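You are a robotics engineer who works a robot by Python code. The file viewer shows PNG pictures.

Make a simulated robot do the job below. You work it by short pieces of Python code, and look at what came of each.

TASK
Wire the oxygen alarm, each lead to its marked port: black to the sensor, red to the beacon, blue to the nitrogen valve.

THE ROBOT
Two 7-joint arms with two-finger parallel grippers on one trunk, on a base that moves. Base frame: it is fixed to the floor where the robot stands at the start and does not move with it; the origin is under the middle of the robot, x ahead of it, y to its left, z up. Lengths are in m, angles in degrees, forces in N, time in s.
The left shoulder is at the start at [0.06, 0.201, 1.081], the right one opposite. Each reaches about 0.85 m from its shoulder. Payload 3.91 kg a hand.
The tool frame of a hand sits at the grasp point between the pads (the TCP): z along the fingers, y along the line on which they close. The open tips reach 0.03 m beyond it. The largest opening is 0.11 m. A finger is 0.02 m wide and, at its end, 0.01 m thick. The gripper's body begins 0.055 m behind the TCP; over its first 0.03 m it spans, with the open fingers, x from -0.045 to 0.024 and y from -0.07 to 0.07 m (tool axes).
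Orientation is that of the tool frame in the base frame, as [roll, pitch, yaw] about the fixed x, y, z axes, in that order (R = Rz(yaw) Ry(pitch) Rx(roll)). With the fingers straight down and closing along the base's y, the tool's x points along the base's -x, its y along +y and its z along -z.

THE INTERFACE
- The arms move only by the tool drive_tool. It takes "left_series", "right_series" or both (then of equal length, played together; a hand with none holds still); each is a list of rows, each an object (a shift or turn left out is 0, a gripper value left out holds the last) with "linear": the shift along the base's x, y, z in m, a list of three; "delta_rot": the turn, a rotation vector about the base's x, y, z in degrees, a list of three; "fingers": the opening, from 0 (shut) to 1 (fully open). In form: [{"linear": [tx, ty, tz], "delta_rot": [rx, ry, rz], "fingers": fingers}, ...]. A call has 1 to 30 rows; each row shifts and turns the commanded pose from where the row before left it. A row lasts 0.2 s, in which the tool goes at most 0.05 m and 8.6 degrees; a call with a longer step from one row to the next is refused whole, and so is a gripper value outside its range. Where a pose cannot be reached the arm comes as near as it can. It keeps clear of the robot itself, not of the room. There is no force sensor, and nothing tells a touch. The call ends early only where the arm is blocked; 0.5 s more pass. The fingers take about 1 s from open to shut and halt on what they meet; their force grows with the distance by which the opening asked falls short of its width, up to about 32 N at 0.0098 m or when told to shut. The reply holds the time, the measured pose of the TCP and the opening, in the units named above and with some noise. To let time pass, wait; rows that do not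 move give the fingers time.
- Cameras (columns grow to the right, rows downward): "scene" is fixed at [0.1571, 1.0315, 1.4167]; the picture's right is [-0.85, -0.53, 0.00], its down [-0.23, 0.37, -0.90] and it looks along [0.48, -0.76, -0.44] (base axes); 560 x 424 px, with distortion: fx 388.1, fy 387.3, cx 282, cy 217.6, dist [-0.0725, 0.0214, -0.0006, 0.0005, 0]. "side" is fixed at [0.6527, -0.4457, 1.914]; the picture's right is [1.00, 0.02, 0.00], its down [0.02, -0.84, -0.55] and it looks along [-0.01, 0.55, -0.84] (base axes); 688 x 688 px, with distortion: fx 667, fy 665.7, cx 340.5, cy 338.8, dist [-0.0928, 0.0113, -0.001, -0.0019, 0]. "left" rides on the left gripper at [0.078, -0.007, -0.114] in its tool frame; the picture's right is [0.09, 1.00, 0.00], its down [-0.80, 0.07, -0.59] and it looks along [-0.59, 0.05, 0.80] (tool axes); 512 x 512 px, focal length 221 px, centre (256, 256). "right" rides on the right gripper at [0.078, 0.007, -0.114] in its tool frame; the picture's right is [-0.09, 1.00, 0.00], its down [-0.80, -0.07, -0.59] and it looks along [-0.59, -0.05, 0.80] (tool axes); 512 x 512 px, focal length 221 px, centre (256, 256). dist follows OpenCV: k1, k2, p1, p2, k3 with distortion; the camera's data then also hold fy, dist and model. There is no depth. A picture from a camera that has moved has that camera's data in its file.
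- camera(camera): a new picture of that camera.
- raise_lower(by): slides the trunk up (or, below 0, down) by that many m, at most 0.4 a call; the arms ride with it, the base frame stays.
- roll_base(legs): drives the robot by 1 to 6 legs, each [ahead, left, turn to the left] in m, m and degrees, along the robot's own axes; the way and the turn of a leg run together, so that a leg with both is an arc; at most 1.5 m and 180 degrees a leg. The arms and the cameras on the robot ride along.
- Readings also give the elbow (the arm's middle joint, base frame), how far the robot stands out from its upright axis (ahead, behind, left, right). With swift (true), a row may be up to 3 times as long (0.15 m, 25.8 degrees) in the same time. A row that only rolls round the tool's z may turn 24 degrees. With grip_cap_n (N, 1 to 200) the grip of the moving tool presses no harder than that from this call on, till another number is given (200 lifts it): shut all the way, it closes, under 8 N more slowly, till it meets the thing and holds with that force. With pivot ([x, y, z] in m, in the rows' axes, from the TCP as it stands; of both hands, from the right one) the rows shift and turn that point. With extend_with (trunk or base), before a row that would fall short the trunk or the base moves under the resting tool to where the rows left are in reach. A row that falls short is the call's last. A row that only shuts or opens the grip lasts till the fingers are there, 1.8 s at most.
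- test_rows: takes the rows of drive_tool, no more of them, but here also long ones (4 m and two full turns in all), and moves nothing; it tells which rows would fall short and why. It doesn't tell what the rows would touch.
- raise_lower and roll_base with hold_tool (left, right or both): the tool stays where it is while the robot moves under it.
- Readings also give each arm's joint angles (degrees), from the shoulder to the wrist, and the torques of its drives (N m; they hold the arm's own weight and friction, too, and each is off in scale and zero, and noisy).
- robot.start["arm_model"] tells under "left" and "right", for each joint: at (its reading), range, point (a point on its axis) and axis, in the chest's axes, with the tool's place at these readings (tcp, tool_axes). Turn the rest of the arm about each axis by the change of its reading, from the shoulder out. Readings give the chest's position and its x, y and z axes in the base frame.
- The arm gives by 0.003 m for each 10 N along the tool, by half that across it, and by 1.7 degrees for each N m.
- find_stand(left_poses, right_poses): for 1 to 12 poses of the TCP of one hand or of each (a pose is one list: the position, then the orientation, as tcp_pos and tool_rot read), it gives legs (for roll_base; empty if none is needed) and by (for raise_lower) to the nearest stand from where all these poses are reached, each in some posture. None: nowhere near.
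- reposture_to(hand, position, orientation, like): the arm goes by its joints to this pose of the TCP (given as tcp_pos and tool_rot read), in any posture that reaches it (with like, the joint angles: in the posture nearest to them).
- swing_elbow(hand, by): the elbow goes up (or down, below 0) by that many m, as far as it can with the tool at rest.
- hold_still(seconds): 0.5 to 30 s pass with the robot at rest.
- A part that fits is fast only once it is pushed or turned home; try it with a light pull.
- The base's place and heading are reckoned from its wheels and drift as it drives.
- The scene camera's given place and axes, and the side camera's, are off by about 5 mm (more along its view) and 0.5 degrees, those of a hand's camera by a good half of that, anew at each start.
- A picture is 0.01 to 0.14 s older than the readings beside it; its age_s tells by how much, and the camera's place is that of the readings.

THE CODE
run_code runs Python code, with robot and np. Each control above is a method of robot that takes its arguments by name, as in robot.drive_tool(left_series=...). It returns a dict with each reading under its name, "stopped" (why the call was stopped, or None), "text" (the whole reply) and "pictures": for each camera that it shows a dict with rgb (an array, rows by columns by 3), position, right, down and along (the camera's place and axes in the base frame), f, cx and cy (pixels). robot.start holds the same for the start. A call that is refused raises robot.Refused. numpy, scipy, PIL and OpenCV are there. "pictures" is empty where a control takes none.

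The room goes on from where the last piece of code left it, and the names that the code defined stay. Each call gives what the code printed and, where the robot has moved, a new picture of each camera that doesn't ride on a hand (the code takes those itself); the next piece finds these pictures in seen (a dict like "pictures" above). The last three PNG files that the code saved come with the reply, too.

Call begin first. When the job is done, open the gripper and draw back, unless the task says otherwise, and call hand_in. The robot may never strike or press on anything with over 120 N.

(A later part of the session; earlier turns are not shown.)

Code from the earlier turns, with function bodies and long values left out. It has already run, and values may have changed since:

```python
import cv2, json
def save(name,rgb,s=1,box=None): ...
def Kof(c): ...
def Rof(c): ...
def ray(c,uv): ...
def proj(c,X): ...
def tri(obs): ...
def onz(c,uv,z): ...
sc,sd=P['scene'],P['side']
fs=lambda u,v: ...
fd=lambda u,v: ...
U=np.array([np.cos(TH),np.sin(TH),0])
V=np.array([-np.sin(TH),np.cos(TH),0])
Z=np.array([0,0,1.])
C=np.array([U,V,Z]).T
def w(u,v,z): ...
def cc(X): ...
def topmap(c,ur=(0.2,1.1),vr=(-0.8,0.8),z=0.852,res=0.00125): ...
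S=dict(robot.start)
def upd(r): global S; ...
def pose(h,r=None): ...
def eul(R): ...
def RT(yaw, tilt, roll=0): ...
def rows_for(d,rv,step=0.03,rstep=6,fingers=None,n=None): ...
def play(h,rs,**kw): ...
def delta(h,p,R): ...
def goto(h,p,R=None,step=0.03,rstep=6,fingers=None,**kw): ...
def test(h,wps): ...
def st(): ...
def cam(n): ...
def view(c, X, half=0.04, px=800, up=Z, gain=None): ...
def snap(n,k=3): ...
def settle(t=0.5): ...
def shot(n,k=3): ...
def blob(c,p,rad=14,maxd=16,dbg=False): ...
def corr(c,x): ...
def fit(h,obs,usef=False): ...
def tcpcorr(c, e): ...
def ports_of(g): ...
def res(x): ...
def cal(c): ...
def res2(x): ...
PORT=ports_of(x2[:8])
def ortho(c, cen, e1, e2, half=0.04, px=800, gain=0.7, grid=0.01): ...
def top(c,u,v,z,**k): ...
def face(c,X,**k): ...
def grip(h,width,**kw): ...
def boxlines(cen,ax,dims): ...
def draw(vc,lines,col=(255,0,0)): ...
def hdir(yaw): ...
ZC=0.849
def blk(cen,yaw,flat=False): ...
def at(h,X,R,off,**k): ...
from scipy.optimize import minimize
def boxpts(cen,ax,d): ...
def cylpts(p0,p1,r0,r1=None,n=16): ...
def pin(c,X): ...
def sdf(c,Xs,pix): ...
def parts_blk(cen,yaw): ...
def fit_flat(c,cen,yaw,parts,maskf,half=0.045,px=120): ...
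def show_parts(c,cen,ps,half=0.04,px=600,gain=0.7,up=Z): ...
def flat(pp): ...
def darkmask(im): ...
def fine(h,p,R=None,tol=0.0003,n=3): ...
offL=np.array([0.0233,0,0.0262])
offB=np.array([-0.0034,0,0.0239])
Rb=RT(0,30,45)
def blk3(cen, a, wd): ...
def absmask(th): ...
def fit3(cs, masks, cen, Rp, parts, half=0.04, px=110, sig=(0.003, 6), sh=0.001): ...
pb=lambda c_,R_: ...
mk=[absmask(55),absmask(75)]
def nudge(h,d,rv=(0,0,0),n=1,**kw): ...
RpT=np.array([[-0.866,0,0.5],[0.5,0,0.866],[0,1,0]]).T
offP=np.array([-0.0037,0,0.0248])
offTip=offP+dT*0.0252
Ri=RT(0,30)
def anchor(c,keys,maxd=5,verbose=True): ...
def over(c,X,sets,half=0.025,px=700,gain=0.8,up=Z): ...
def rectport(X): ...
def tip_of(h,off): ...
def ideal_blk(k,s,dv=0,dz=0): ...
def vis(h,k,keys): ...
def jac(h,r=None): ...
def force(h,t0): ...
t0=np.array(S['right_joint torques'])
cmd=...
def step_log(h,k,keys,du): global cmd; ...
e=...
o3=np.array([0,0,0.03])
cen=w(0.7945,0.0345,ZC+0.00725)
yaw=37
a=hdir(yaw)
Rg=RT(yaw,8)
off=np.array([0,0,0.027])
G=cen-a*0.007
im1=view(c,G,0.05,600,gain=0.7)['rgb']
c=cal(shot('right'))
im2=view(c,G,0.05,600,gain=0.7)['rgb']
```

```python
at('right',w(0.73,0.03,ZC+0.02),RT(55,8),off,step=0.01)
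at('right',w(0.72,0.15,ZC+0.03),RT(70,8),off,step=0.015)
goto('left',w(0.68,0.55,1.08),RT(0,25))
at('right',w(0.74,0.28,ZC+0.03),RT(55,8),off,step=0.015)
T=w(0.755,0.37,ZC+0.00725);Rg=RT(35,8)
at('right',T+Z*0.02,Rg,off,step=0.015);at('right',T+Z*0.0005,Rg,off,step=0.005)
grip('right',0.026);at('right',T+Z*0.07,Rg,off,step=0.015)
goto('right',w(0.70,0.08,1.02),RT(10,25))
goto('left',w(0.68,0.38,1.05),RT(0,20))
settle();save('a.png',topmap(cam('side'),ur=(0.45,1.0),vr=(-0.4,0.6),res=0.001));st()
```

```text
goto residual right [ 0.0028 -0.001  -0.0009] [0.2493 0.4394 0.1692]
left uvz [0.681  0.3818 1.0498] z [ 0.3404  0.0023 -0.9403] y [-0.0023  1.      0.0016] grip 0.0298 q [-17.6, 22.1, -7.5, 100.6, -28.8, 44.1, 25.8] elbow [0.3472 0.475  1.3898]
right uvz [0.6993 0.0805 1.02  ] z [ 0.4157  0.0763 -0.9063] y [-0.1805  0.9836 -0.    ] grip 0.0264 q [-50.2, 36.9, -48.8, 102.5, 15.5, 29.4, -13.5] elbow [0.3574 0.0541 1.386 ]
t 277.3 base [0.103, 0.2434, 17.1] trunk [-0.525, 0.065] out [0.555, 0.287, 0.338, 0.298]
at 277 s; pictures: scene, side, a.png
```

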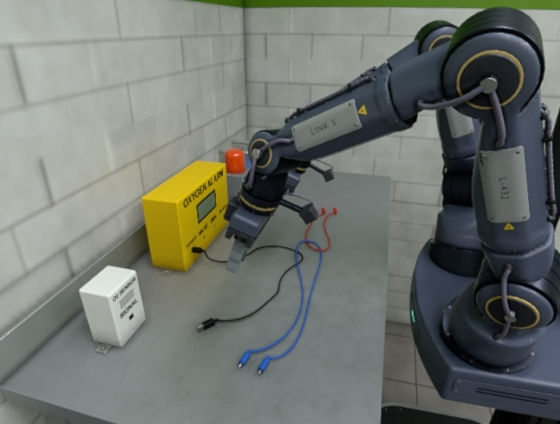

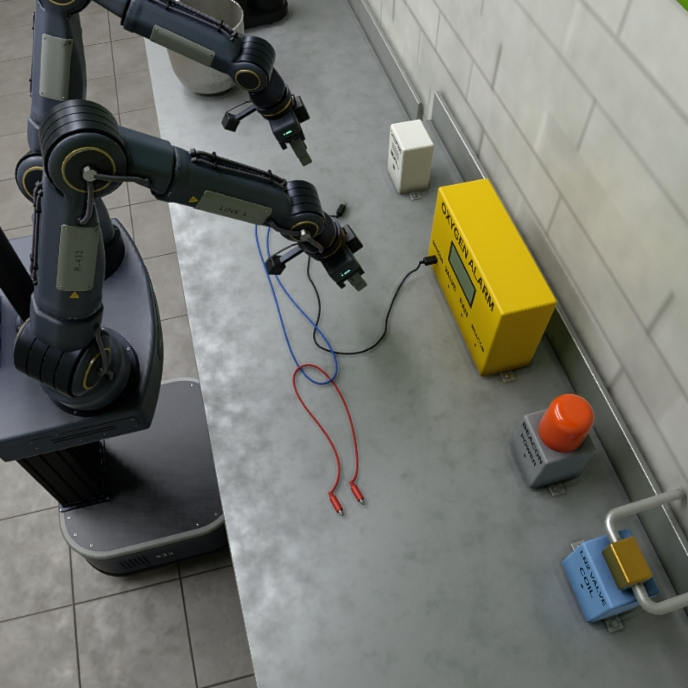

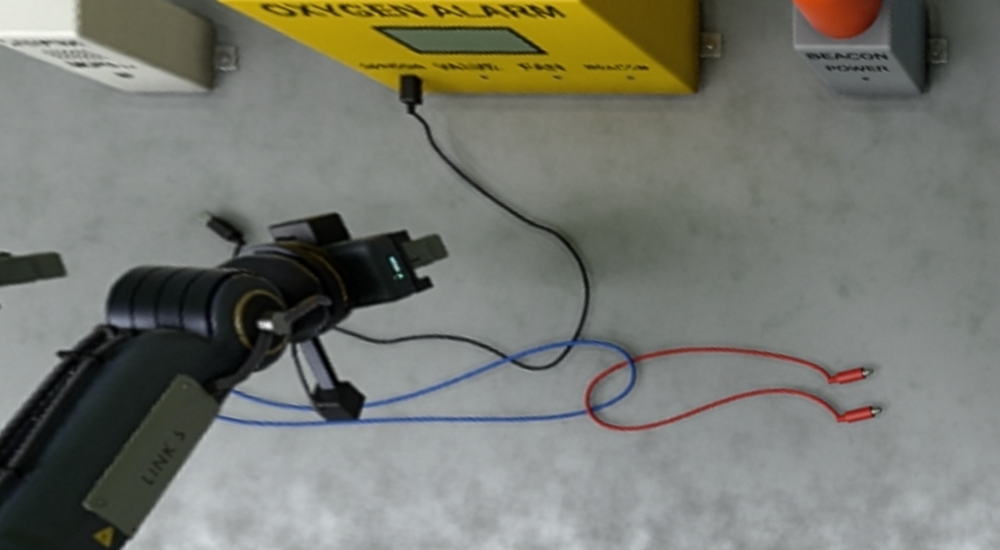

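```python
upd(robot.roll_base(legs=[[-0.04,0,0],[0,0.22,0]]));st()
print('base uv',cc(np.r_[S['robot x, y, heading'][:2],0]))
goto('left',w(0.66,0.58,1.05),RT(0,20))
REF=[]
for (u,v,z,yw,tl) in [(0.80,0.33,0.95,25,35),(0.83,0.40,0.98,10,30),(0.845,0.437,0.915,0,30)]:
    goto('right',w(u,v,z),RT(yw,tl),fingers=1);settle();REF.append(cal(shot('right')))
ob=[(c_,blob(c_,proj(c_,PORT['sensor'])[0])) for c_ in REF]
X,er=tri([(c_,b[0]) for c_,b in ob if b]);print(cc(X),cc(X-PORT['sensor'])*1000,er)
save('a.png',np.hstack([face(c_,PORT['sensor']+Z*0.015,half=0.07,px=500,gain=1) for c_ in REF]));st()
```

```text
left uvz [0.6409 0.6023 1.0507] z [ 0.3387  0.0006 -0.9409] y [-0.0017  1.      0.    ] grip 0.0298 q [-17.5, 22.2, -7.5, 100.6, -28.8, 44.1, 25.8] elbow [0.3076 0.6975 1.3895]
right uvz [0.657  0.3024 1.0184] z [ 0.4155  0.077  -0.9063] y [-0.1822  0.9833 -0.    ] grip 0.0264 q [-50.3, 36.9, -48.9, 102.6, 15.5, 29.4, -13.4] elbow [0.3181 0.2756 1.3902]
t 279.8 base [-0.0011, 0.4428, 17.3] trunk [-0.525, 0.065] out [0.554, 0.287, 0.338, 0.298]
base uv [0.1277 0.424  0.    ]
[0.901  0.4382 0.8938] [ 2.5266  1.5433 -0.0555] [0.0007, 0.0004, 0.0005]
left uvz [0.6593 0.5819 1.0493] z [ 0.3404  0.0006 -0.9403] y [-0.0017  1.      0.    ] grip 0.0298 q [-19.2, 26.2, -7.0, 96.2, -28.7, 45.4, 27.7] elbow [0.3251 0.6836 1.3851]
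right uvz [0.8473 0.4362 0.9152] z [ 0.4985 -0.0044 -0.8669] y [ 0.0035  1.     -0.003 ] grip 0.1098 q [-37.3, 80.1, -47.8, 48.4, 23.4, 39.6, 13.2] elbow [0.4503 0.3918 1.205 ]
t 287.0 base [-0.001, 0.4427, 17.2] trunk [-0.525, 0.065] out [0.743, 0.287, 0.325, 0.298]
at 287 s; pictures: scene, side, a.png
```

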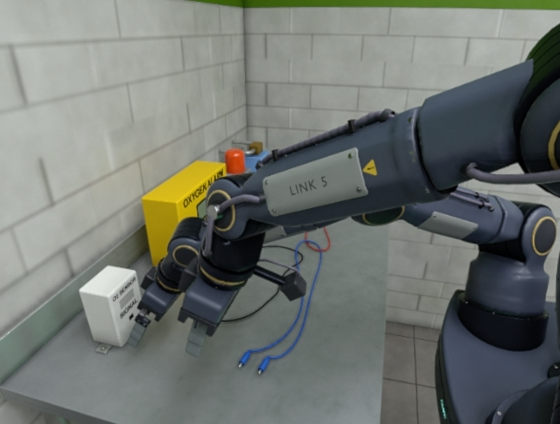

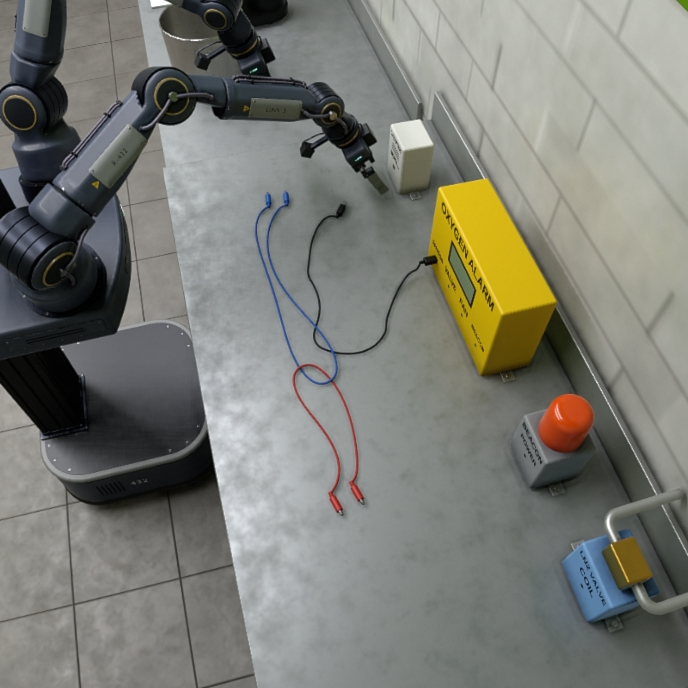

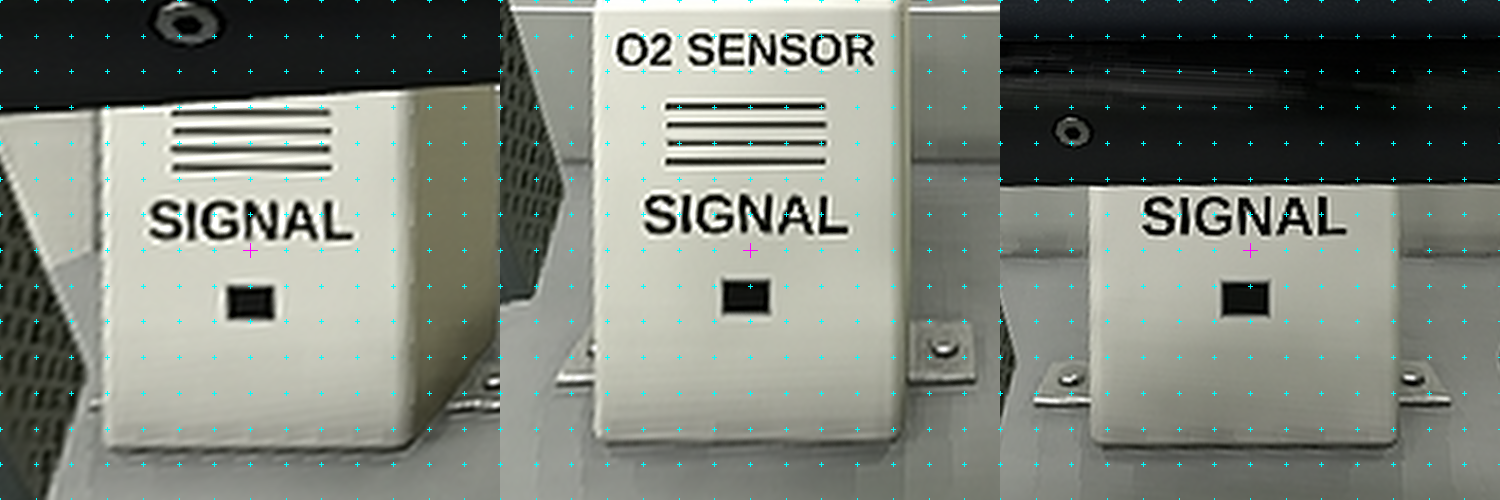

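```python
PORT['sensor']=X.copy()
REFP={'sensor':anchor(REF[2],['sensor'])}
goto('right',w(0.78,0.36,0.98),RT(0,30),fingers=0.03/0.11)
goto('right',w(0.64,0.18,1.03),RT(0,30,25))
def darkmask(im):
    g=im.mean(-1);bg=np.percentile(g,75);return np.clip((0.38*bg-g)/(0.1*bg)+0.5,0,1)
T=w(0.761,0.374,ZC+0.00725)
Rg=RT(45,0);at('left',T+hdir(45)*0.022+Z*0.10,Rg,off,fingers=0.024/0.11);at('left',T+hdir(45)*0.022+Z*0.04,Rg,off);settle()
c=cal(shot('left'));cen,yaw=fit_flat(c,T,45,parts_blk,darkmask);print(cc(cen),yaw)
m=darkmask(view(c,cen,0.04,600)['rgb'].astype(float))
save('a.png',np.hstack([show_parts(c,cen,flat(parts_blk(cen,yaw))),np.dstack([m*255]*3)]));st()
```

```text
anchor right ['sensor'] shift [-0.1329  0.2292 -0.3398] res [ 0.   -0.01]
goto residual right [ 0.      0.0024 -0.0019] [-0.1808  0.0442  0.1971]
[0.7635 0.3765 0.8562] 51.17857552796538
left uvz [0.7762 0.3901 0.9235] z [-0.0013  0.0086 -1.    ] y [-0.7108  0.7034  0.007 ] grip 0.0237 q [-24.0, 81.8, -9.0, 24.1, -10.1, 82.2, 69.2] elbow [0.4925 0.5164 1.1718]
right uvz [0.6413 0.1774 1.0323] z [ 0.5026  0.3665 -0.783 ] y [0.0024 0.9051 0.4252] grip 0.0305 q [-6.9, 17.9, -22.7, 107.6, 35.5, 31.3, -38.2] elbow [0.2913 0.1225 1.3898]
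t 295.5 base [-0.001, 0.4427, 17.2] trunk [-0.525, 0.065] out [0.707, 0.287, 0.293, 0.385]
at 295 s; pictures: scene, side, a.png
```

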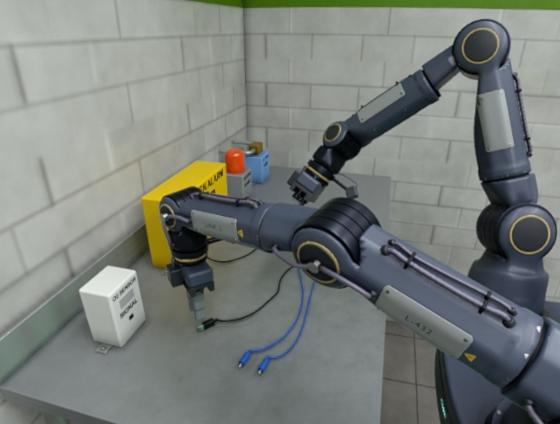

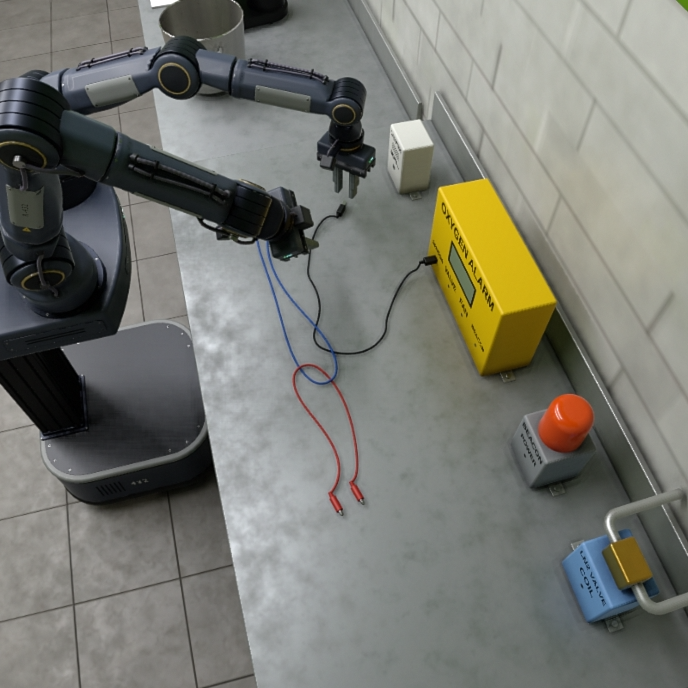

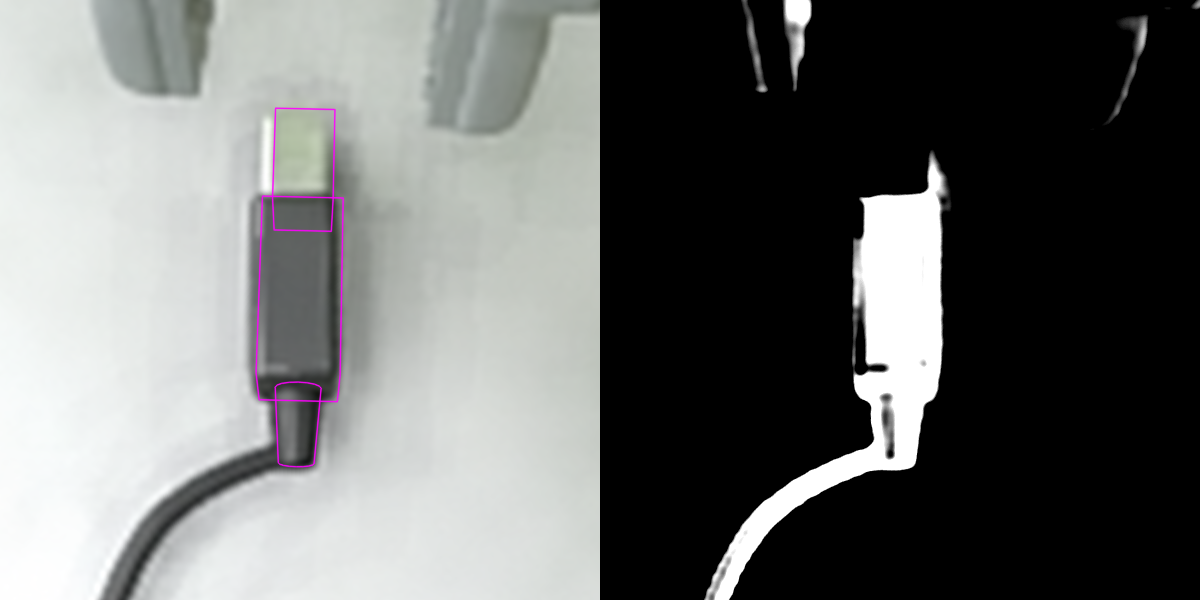

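```python
yaw=52.5;cen=cen+np.cross(Z,hdir(yaw))*0.0008
Rg=RT(yaw,0);G=cen+hdir(yaw)*0.0243;G[2]=ZC+0.003+0.03
goto('left',G+Z*0.015,Rg);goto('left',G,Rg,step=0.005);print(fine('left',G,Rg,tol=0.0006));settle()
c=cal(shot('left'));p,R=pose('left');print('plug in tool',R.T@(cen-p))
im1=show_parts(c,cen,flat(parts_blk(cen,yaw)))
save('a.png',im1);st()
```

```text
(array([-0.46,  0.47, -0.5 ]), array([ 0.34, -0.23,  0.2 ]))
plug in tool [0.024  0.0003 0.0262]
left uvz [0.778  0.3959 0.8823] z [-0.007  -0.0034 -1.    ] y [-0.7912  0.6115  0.0035] grip 0.0237 q [-22.5, 84.0, -9.7, 26.3, -9.1, 77.3, 75.5] elbow [0.4969 0.5167 1.1583]
right uvz [0.6413 0.1775 1.0323] z [ 0.5026  0.3665 -0.783 ] y [0.0024 0.9051 0.4252] grip 0.0305 q [-6.9, 17.9, -22.7, 107.6, 35.5, 31.3, -38.2] elbow [0.2913 0.1225 1.3898]
t 299.3 base [-0.001, 0.4427, 17.2] trunk [-0.525, 0.065] out [0.711, 0.287, 0.292, 0.385]
at 299 s; pictures: scene, side, a.png
```

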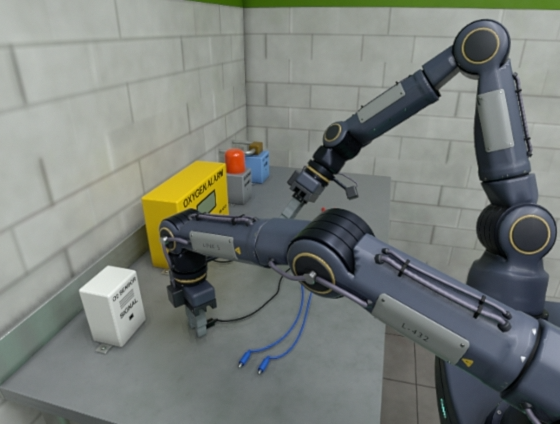

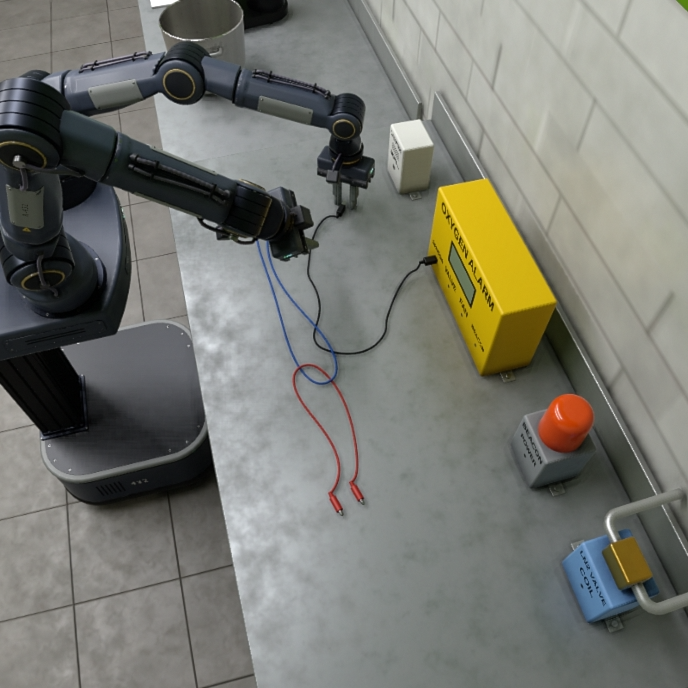

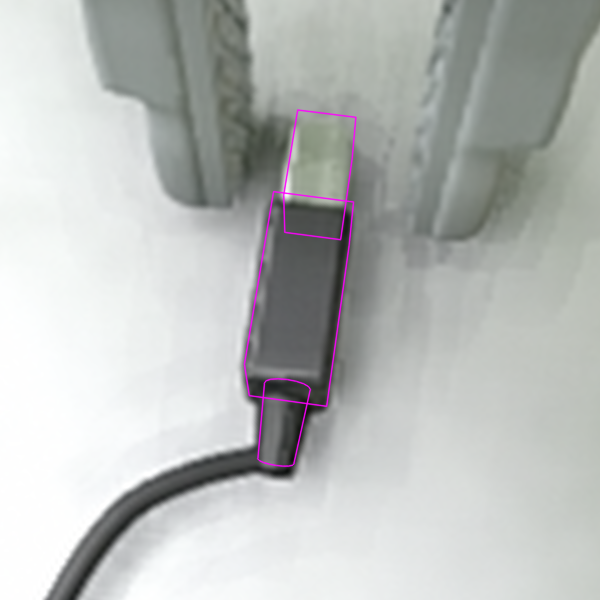

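```python
nudge('left',-hdir(yaw)*0.001)
grip('left',0,grip_cap_n=200);settle();print(S['left_grip_width'])
p,R=pose('left');goto('left',p+Z*0.04-U*0.01,None,step=0.01)
H=w(0.72,0.41,0.955)
at('left',H,RT(0,0,-45),offL,step=0.02,rstep=4);settle()
at('right',H-Rb[:,2]*0.07,Rb,offB,fingers=0.03/0.11)
at('right',H-Rb[:,2]*0.03+w(0,0.002,0.002),Rb,offB,step=0.01);settle()
cL=cal(shot('left'));cR=cal(shot('right'))
p,R=pose('left');Rp=np.array([-R[:,0],np.cross(R[:,2],-R[:,0]),R[:,2]]).T
ce,Rq,x=fit3([cR,cL],mk,p+R@offL,Rp,pb);print(x,cc(ce),C.T@Rq)
ps=blk3(ce,Rq[:,0],Rq[:,2])
save('a.png',np.vstack([np.hstack([show_parts(c_,ce,ps) for c_ in(cR,cL)]),np.hstack([np.dstack([m_(view(c_,ce,0.04,600)['rgb'].astype(float))*255]*3) for c_,m_ in zip((cR,cL),mk)])]));st()
```

```text
0.0068
[-0.6918  1.1309  0.9114 -0.5968 -0.561   0.0722  0.3198 -0.1627] [0.719  0.4104 0.9559] [[ 1.      0.      0.0066]
 [ 0.0048 -0.6904 -0.7234]
 [ 0.0045  0.7234 -0.6904]]
left uvz [0.7426 0.4279 0.9733] z [ 0.0013 -0.7145 -0.6997] y [-0.0037  0.6997 -0.7145] grip 0.0068 q [6.2, 61.1, 26.0, 61.9, 3.4, 56.5, 4.6] elbow [0.48   0.7108 1.2237]
right uvz [0.6882 0.3792 0.9884] z [ 0.4997  0.6133 -0.6117] y [-0.0047  0.7081  0.7061] grip 0.0305 q [-2.8, 37.7, 3.9, 104.5, 77.0, 16.6, -59.6] elbow [0.3944 0.141  1.3351]
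t 311.9 base [-0.001, 0.4427, 17.2] trunk [-0.525, 0.065] out [0.662, 0.287, 0.367, 0.35]
at 312 s; pictures: scene, side, a.png
```

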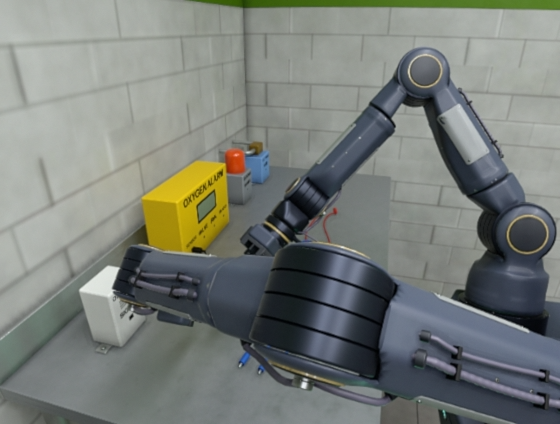

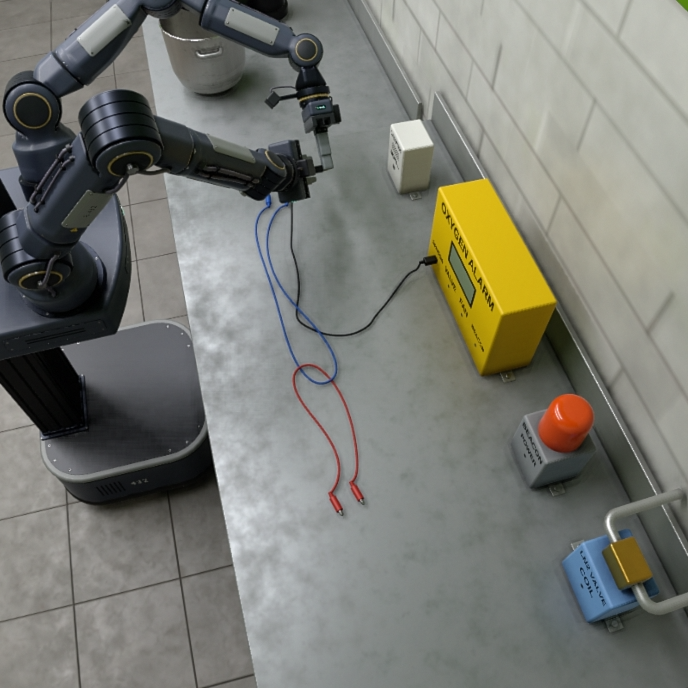

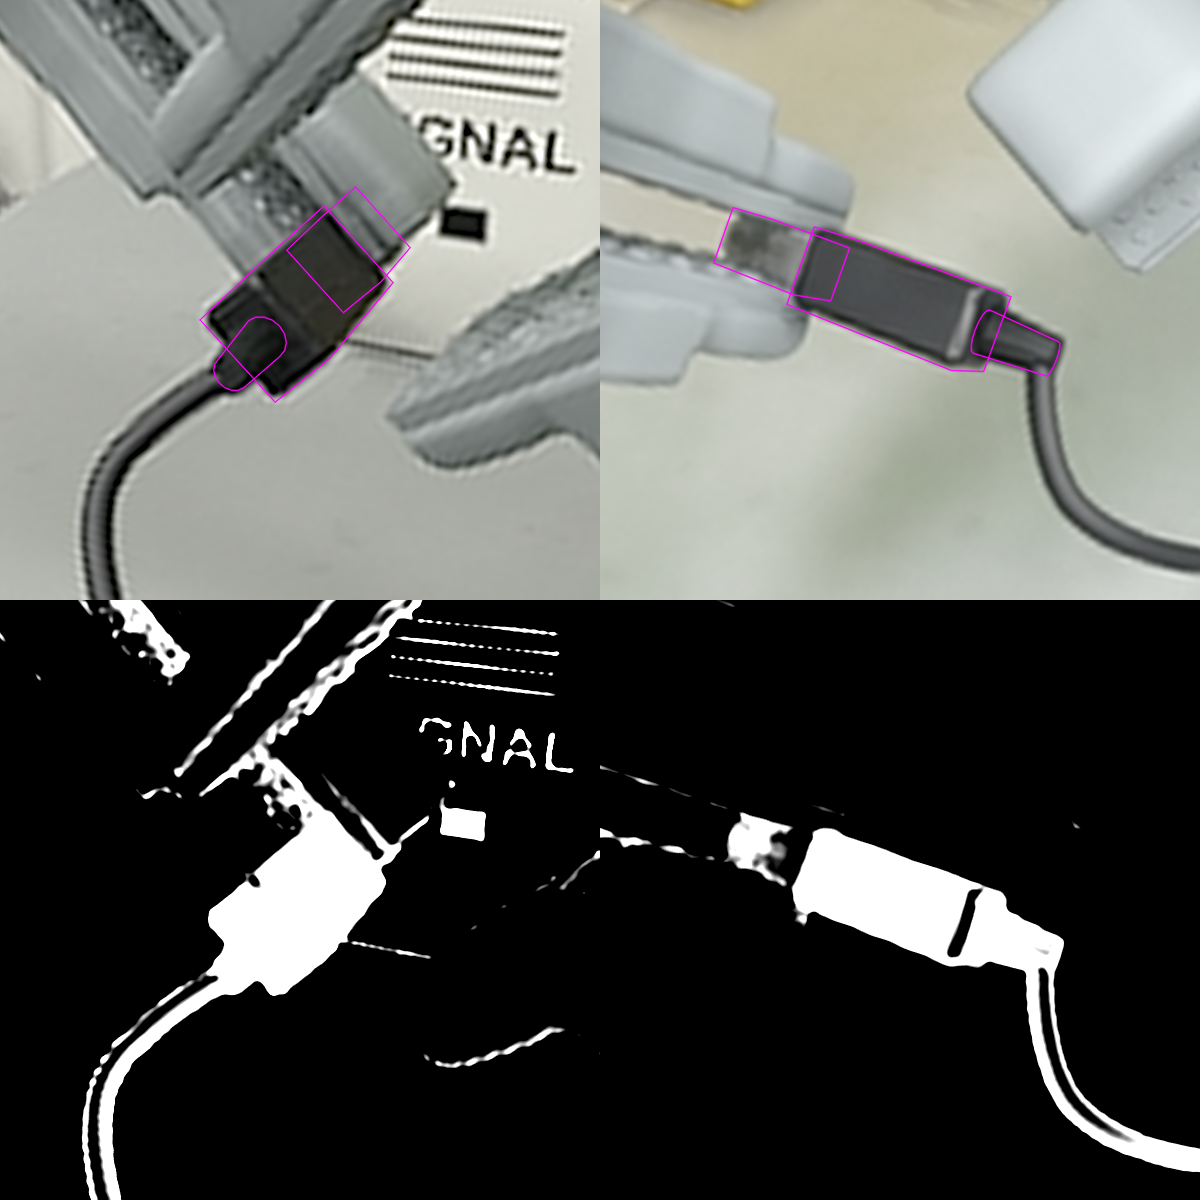

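```python
offB=np.array([-0.0040,0,0.0250]);Rb=RT(0,30,44.3)
at('right',ce,Rb,offB,step=0.005);print(fine('right',ce-Rb@offB,Rb,tol=0.0007));settle()
cR0=cal(shot('right'));p,R=pose('right');print('plug in right',R.T@(ce-p))
save('a.png',show_parts(cR0,ce,ps,up=-R[:,2]))
```

```text
(array([-0.16, -0.26, -0.22]), array([0.06, 0.53, 0.34]))
plug in right [-0.0037 -0.0005  0.0249]
at 315 s; pictures: scene, side, a.png
```

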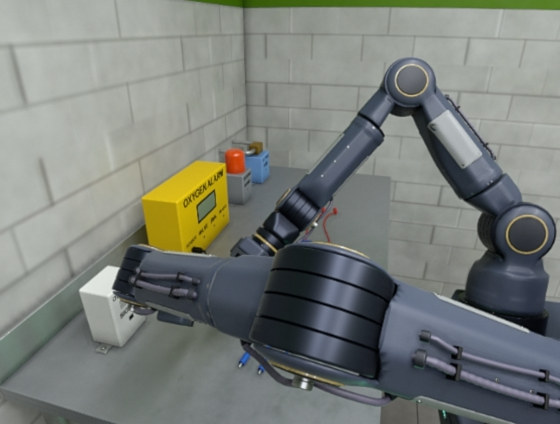

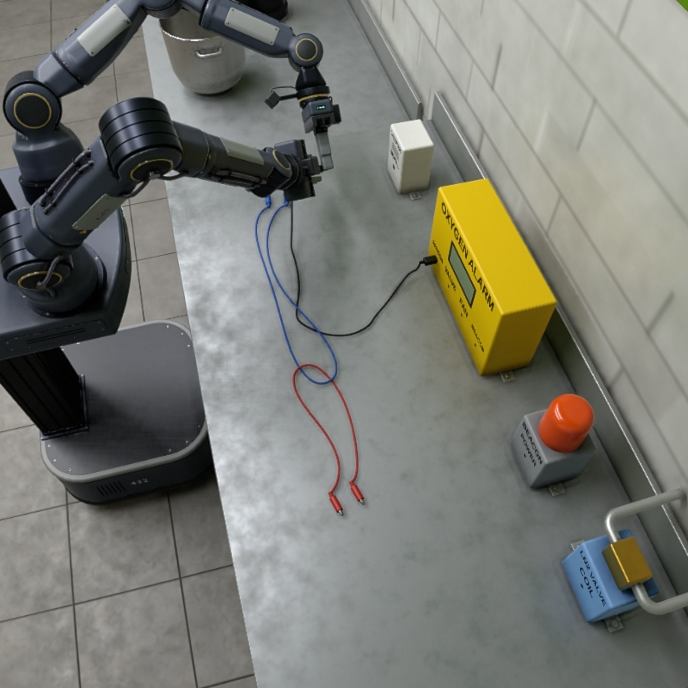

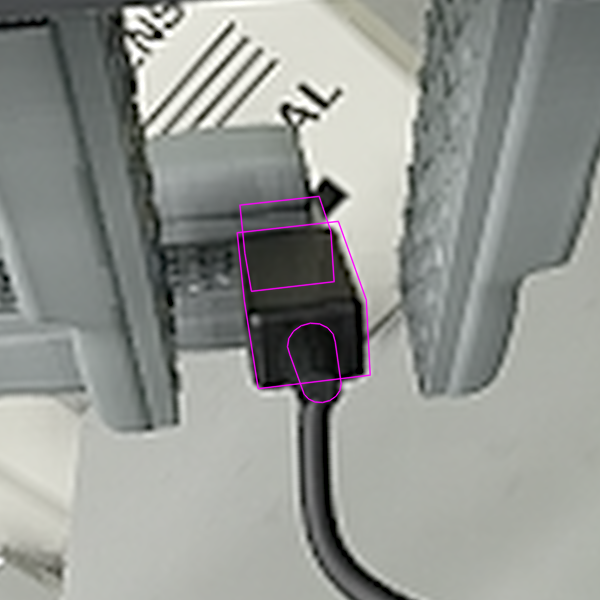

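```python
grip('right',0,grip_cap_n=25);settle();print(S['right_grip_width'],S['left_grip_width'])
grip('left',0.03)
p,R=pose('left');goto('left',p-R[:,2]*0.06+U*0.005,None,step=0.01)
grip('right',0,grip_cap_n=200);settle()
cL=cal(shot('left'));cR=cal(shot('right'));p,R=pose('right')
ps=blk3(p+R@offP,R@RpT[:,0],R@RpT[:,2])
save('b.png',np.hstack([show_parts(cR,ce,ps,up=-R[:,2]),show_parts(cL,ce,ps)]))
print('pot foot',cc(onz(sd,(210,92),0.85)),'rim',[cc(onz(sd,(205,41),z)) for z in(1.0,1.05,1.1)])
goto('left',w(0.73,0.57,1.04),RT(-20,25,-10))
at('right',w(0.80,0.43,0.93),Ri,offTip,step=0.02,rstep=4)
at('right',PORT['sensor']-U*0.02,Ri,offTip,step=0.01);settle()
test('left',[(w(0.79,0.575,0.97),RT(-50,40)),(w(0.83,0.535,0.915),RT(-58,42))]);st()
c2=cal(shot('right'));save('a.png',view(c2,PORT['sensor']-U*0.02,0.06,700,gain=0.8)['rgb'])
```

```text
0.0141 0.0068
pot foot [0.5616 0.8701 0.85  ] rim [array([0.5714, 0.8606, 1.    ]), array([0.5672, 0.7798, 1.05  ]), array([0.5631, 0.699 , 1.1   ])]
every row is in reach
left uvz [0.7311 0.5721 1.0391] z [ 0.3447 -0.2961 -0.8908] y [ 0.3417  0.9234 -0.1748] grip 0.0298 q [5.6, 36.1, 17.1, 81.5, -19.6, 45.0, -3.6] elbow [0.384  0.7359 1.3303]
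right uvz [0.8404 0.4395 0.9135] z [ 0.5    -0.0009 -0.866 ] y [-0.0009  1.     -0.0015] grip 0.0141 q [-40.5, 82.6, -56.8, 50.1, 36.9, 40.9, 6.8] elbow [0.4411 0.4103 1.1961]
t 329.2 base [-0.001, 0.4427, 17.2] trunk [-0.525, 0.065] out [0.738, 0.287, 0.389, 0.298]
at 329 s; pictures: scene, side, b.png, a.png
```

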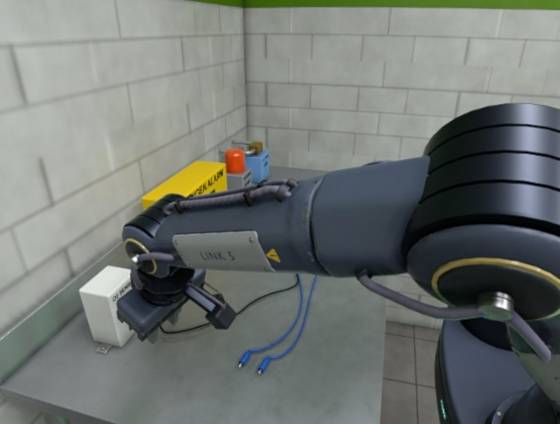

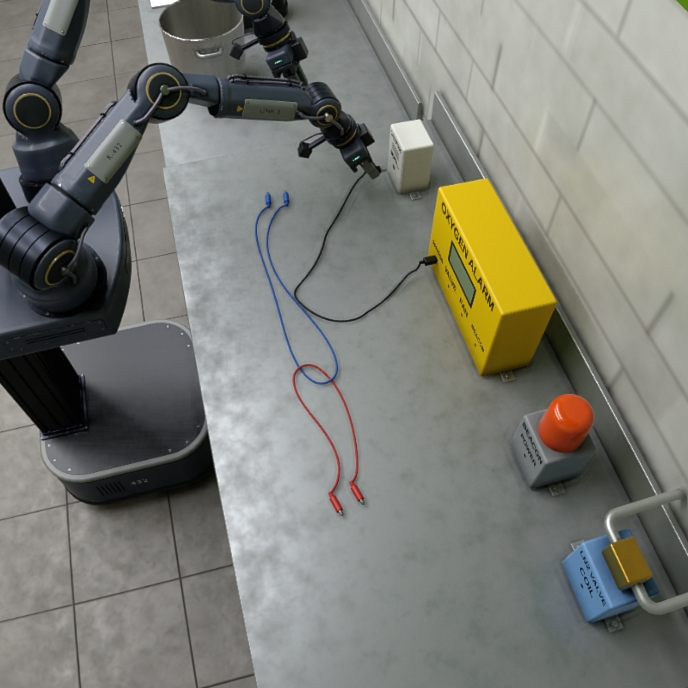

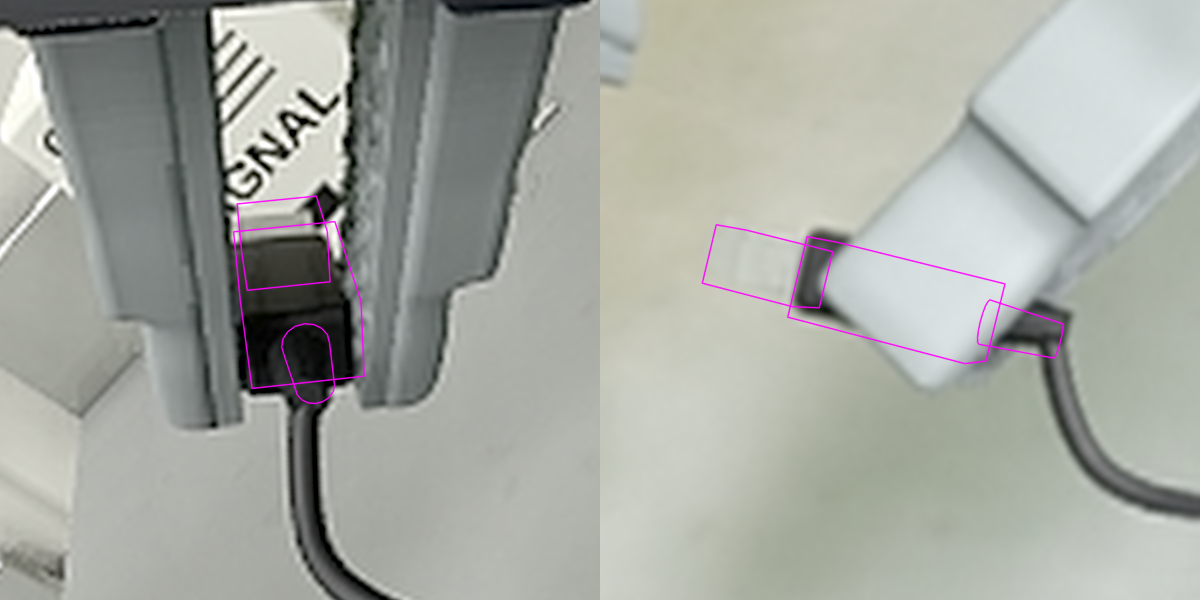

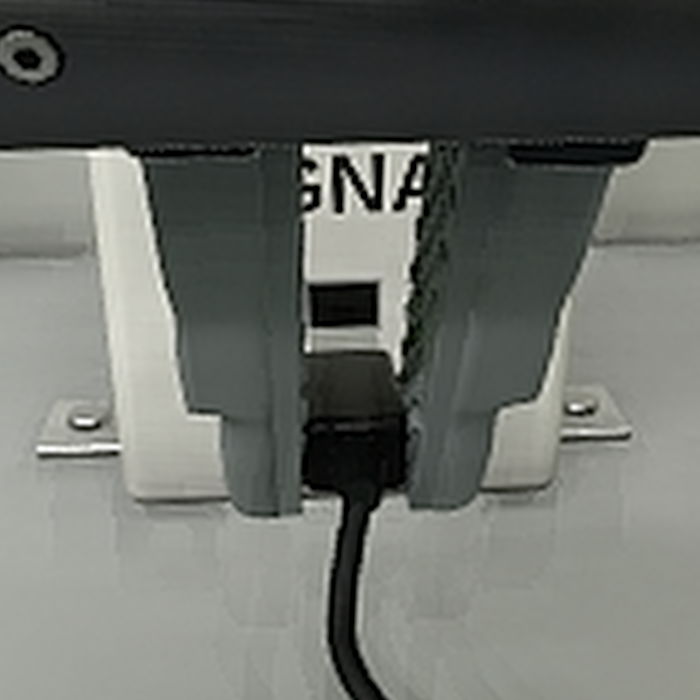

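```python
goto('left',w(0.79,0.575,0.97),RT(-50,40),fingers=0.07/0.11)
goto('left',w(0.83,0.535,0.917),RT(-58,42),step=0.015)
def sample(c,X,g):
    p=pin(c,X).astype(np.float32);return cv2.remap(g,p[:,0].reshape(-1,1),p[:,1].reshape(-1,1),cv2.INTER_CUBIC).ravel()
def gray(c): return np.ascontiguousarray(np.asarray(c['rgb'],np.float32)[...,:2].mean(-1))
def free_mask(c,X,extra=0.0012):
    # face points that are seen between the fingers, above the plug, or beside the fingers
    p,R=c['tcp'];gw=c['grip']/2;pix=pin(c,X);ax=[R[:,0],R[:,1],R[:,2]];e=extra
    hull=[boxpts(p+R@[0,s_*(gw+0.0095),-0.012],ax,(0.02+2*e,0.019+2*e,0.086+2*e)) for s_ in(-1,1)]
    hull+=[boxpts(p+R@[-0.01,0,-0.07],ax,(0.069+2*e,0.14,0.031+2*e))]
    return np.min([sdf(c,H_,pix) for H_ in hull],0)>0
def anchor_ref(c,k,vr=(-0.008,0.008),zr=(0.010,0.028),verbose=False,rng=4):
    ref=REFP[k];vv,zz=np.meshgrid(np.arange(vr[0],vr[1],0.0003),np.arange(zr[0],zr[1],0.0003))
    X=PORT[k]+vv.reshape(-1,1)*V+zz.reshape(-1,1)*Z
    gc,gr=gray(c),gray(ref);Xs=X[free_mask(c,X)];a=sample(c,Xs,gc);a=(a-a.mean())/a.std()
    def f(x):
        b=sample(ref,Xs+(x[0]*V+x[1]*Z)*0.001,gr);return -np.mean(a*(b-b.mean())/b.std())
    g=min((f([i,j]),i,j) for i in np.arange(-rng,rng+.1,0.5) for j in np.arange(-rng,rng+.1,0.5))
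    s=minimize(f,g[1:],method='Nelder-Mead',options={'initial_simplex':np.array(g[1:])+[[0,0],[.3,0],[0,.3]],'xatol':0.02})
    sh=(s.x[0]*V+s.x[1]*Z)*0.001
    al=PORT[k]-c['position'];al/=np.linalg.norm(al);sh=sh-al*(sh@al)
    d=dict(c);d['position']=c['position']+sh;d['ncc']=-s.fun
    if verbose: print('anchor_ref',np.round(s.x,2),'ncc',round(-s.fun,3),len(Xs))
    return d
Ri=RT(0,31.3)
at('right',PORT['sensor']-U*0.010,Ri,offTip,step=0.003);settle()
aR=anchor_ref(cal(shot('right')),'sensor',verbose=True);aL=anchor(cal(shot('left')),['sensor'])
sets=[(rectport(PORT['sensor']),(0,255,255)),(ideal_blk('sensor',0.011),(255,0,255))]
save('a.png',np.hstack([over(c_,PORT['sensor']-U*0.017,sets) for c_ in(aR,aL)]));st()
```

```text
goto residual left [-0.0021  0.0025 -0.0004] [-0.1085 -0.168  -0.5   ]
anchor_ref [-0.04 -0.19] ncc 0.935 1956
anchor left ['sensor'] shift [ 1.0743  0.7882 -0.0721] res [0.04 0.  ]
left uvz [0.8281 0.535  0.917 ] z [ 0.356  -0.5742 -0.7373] y [ 0.8499  0.527  -0.    ] grip 0.0699 q [19.1, 67.1, 37.1, 58.6, -21.8, 40.8, -56.9] elbow [0.4796 0.7667 1.1682]
right uvz [0.8513 0.4381 0.9137] z [ 0.518   0.0044 -0.8554] y [-0.0036  1.      0.003 ] grip 0.0141 q [-39.2, 83.5, -57.0, 47.8, 36.8, 40.3, 7.4] elbow [0.4467 0.4093 1.1896]
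t 334.9 base [-0.001, 0.4427, 17.2] trunk [-0.525, 0.065] out [0.755, 0.287, 0.423, 0.298]
at 335 s; pictures: scene, side, a.png
```

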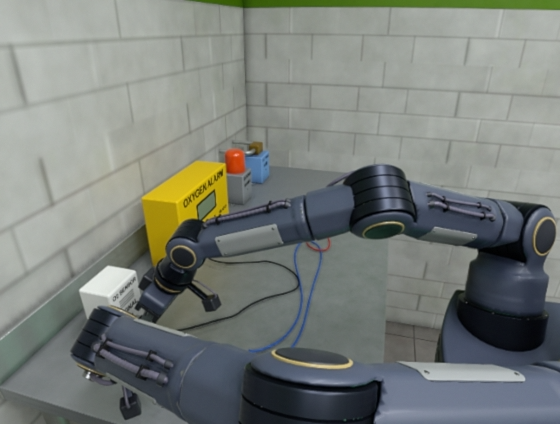

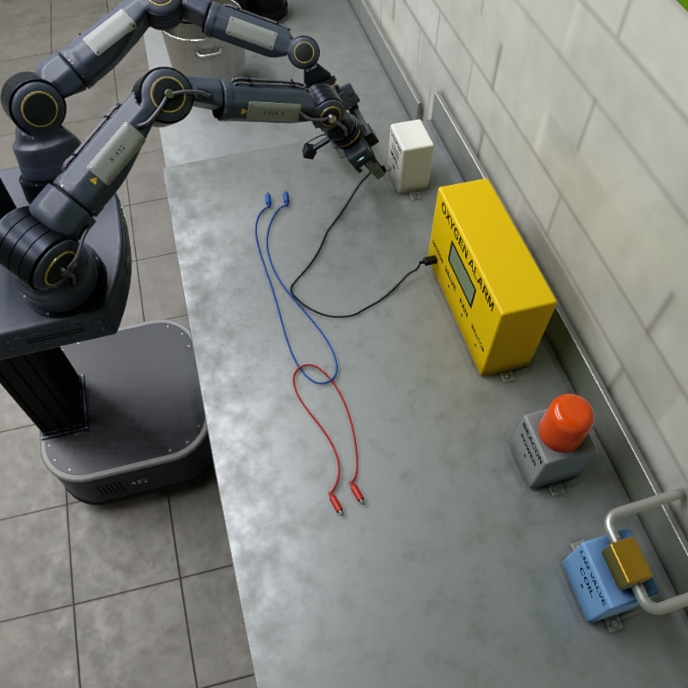

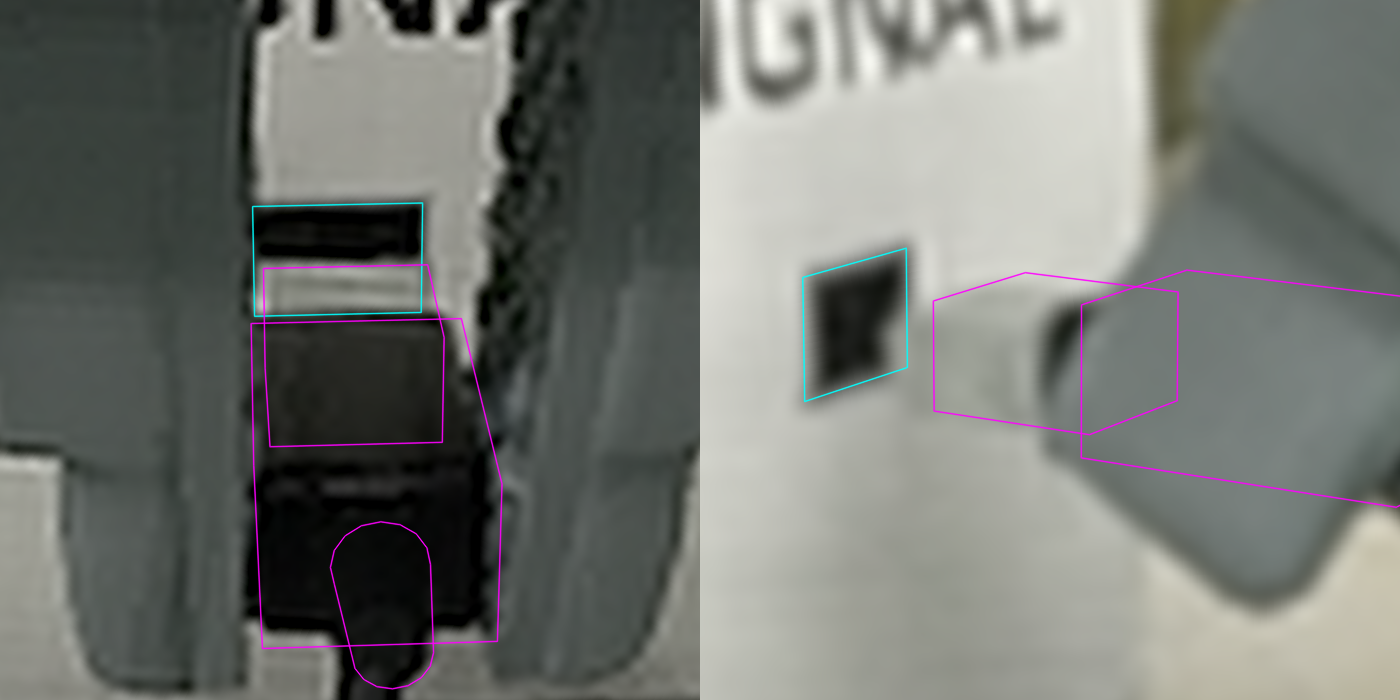

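```python
tipC=(PORT['sensor']-U*0.0087+V*0.00085-Z*0.0003-aR['position'])@Rof(aR)
def vis2(h,k,af):
    c=af(cal(shot(h)));return cc(c['position']+Rof(c)@tipC-PORT[k])*1000,c
def slog(h,k,af,d):
    global cmd,e,aC
    nudge(h,w(*d)*0.001);cmd+=d[0];settle()
    e,aC=vis2(h,k,af);F=force(h,t0)
    print('cmd',round(cmd,1),'vis',np.round(e,2),'F',np.round(F,1),'ncc',round(aC.get('ncc',0),2));return F
def approach(h,k,af,until=4.0,fmax=7):
    global t0,cmd,e,aC
    t0=np.array(S[h+'_joint torques']);e,aC=vis2(h,k,af);cmd=e[0]
    for i in range(22):
        g_=(0.8 if i==0 else 0.55) if e[0]<0.8 else 0
        du=1.2
        if -3<e[0]<0 and(abs(e[1])>0.45 or abs(e[2])>0.8): du=0.2
        F=slog(h,k,af,(du,-e[1]*g_,-e[2]*g_))
        if F[0]>fmax or e[0]>until: break
afS=lambda c:anchor_ref(c,'sensor')
approach('right','sensor',afS)
aL=cal(shot('left'))
sets=[(rectport(PORT['sensor']),(0,255,255)),(ideal_blk('sensor',-e[0]/1000),(255,0,255))]
save('a.png',np.hstack([over(c_,PORT['sensor']-U*0.01,sets) for c_ in(aC,aL)]))
```

```text
cmd -7.5 vis [-8.21  0.61 -0.31] F [ 0.1 -0.  -0.2] ncc 0.96
cmd -6.3 vis [-6.02 -0.39  0.57] F [-0.2 -0.2  0. ] ncc 0.96
cmd -5.1 vis [-5.74 -0.57 -0.34] F [-0.3 -0.3  0.2] ncc 0.98
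cmd -3.9 vis [-4.58  0.23  0.72] F [-0.2 -0.1  0.3] ncc 0.96
cmd -2.7 vis [-3.64 -0.45 -0.62] F [-0.1 -0.   0.1] ncc 0.94
cmd -1.5 vis [-0.31  0.41 -1.22] F [-0.3  0.   0.4] ncc 0.95
cmd -1.3 vis [-0.79  0.16  0.07] F [ 0.  -0.1  0. ] ncc 0.95
cmd -0.1 vis [-0.17 -0.06  0.17] F [-0.5 -0.7  0.6] ncc 0.94
cmd 1.1 vis [0.81 0.19 0.42] F [ 0.2 -0.9  0.3] ncc 0.96
cmd 2.3 vis [1.73 0.51 0.42] F [ 2.3 -0.4  0.5] ncc 0.95
cmd 3.5 vis [2.66 0.43 0.31] F [ 3.3 -1.2  0.3] ncc 0.94
cmd 4.7 vis [3.03 0.43 0.31] F [ 3.9 -1.3  0.4] ncc 0.94
cmd 5.9 vis [4.89 0.32 0.31] F [ 2.5 -1.1  1. ] ncc 0.94
at 348 s; pictures: scene, side, a.png
```

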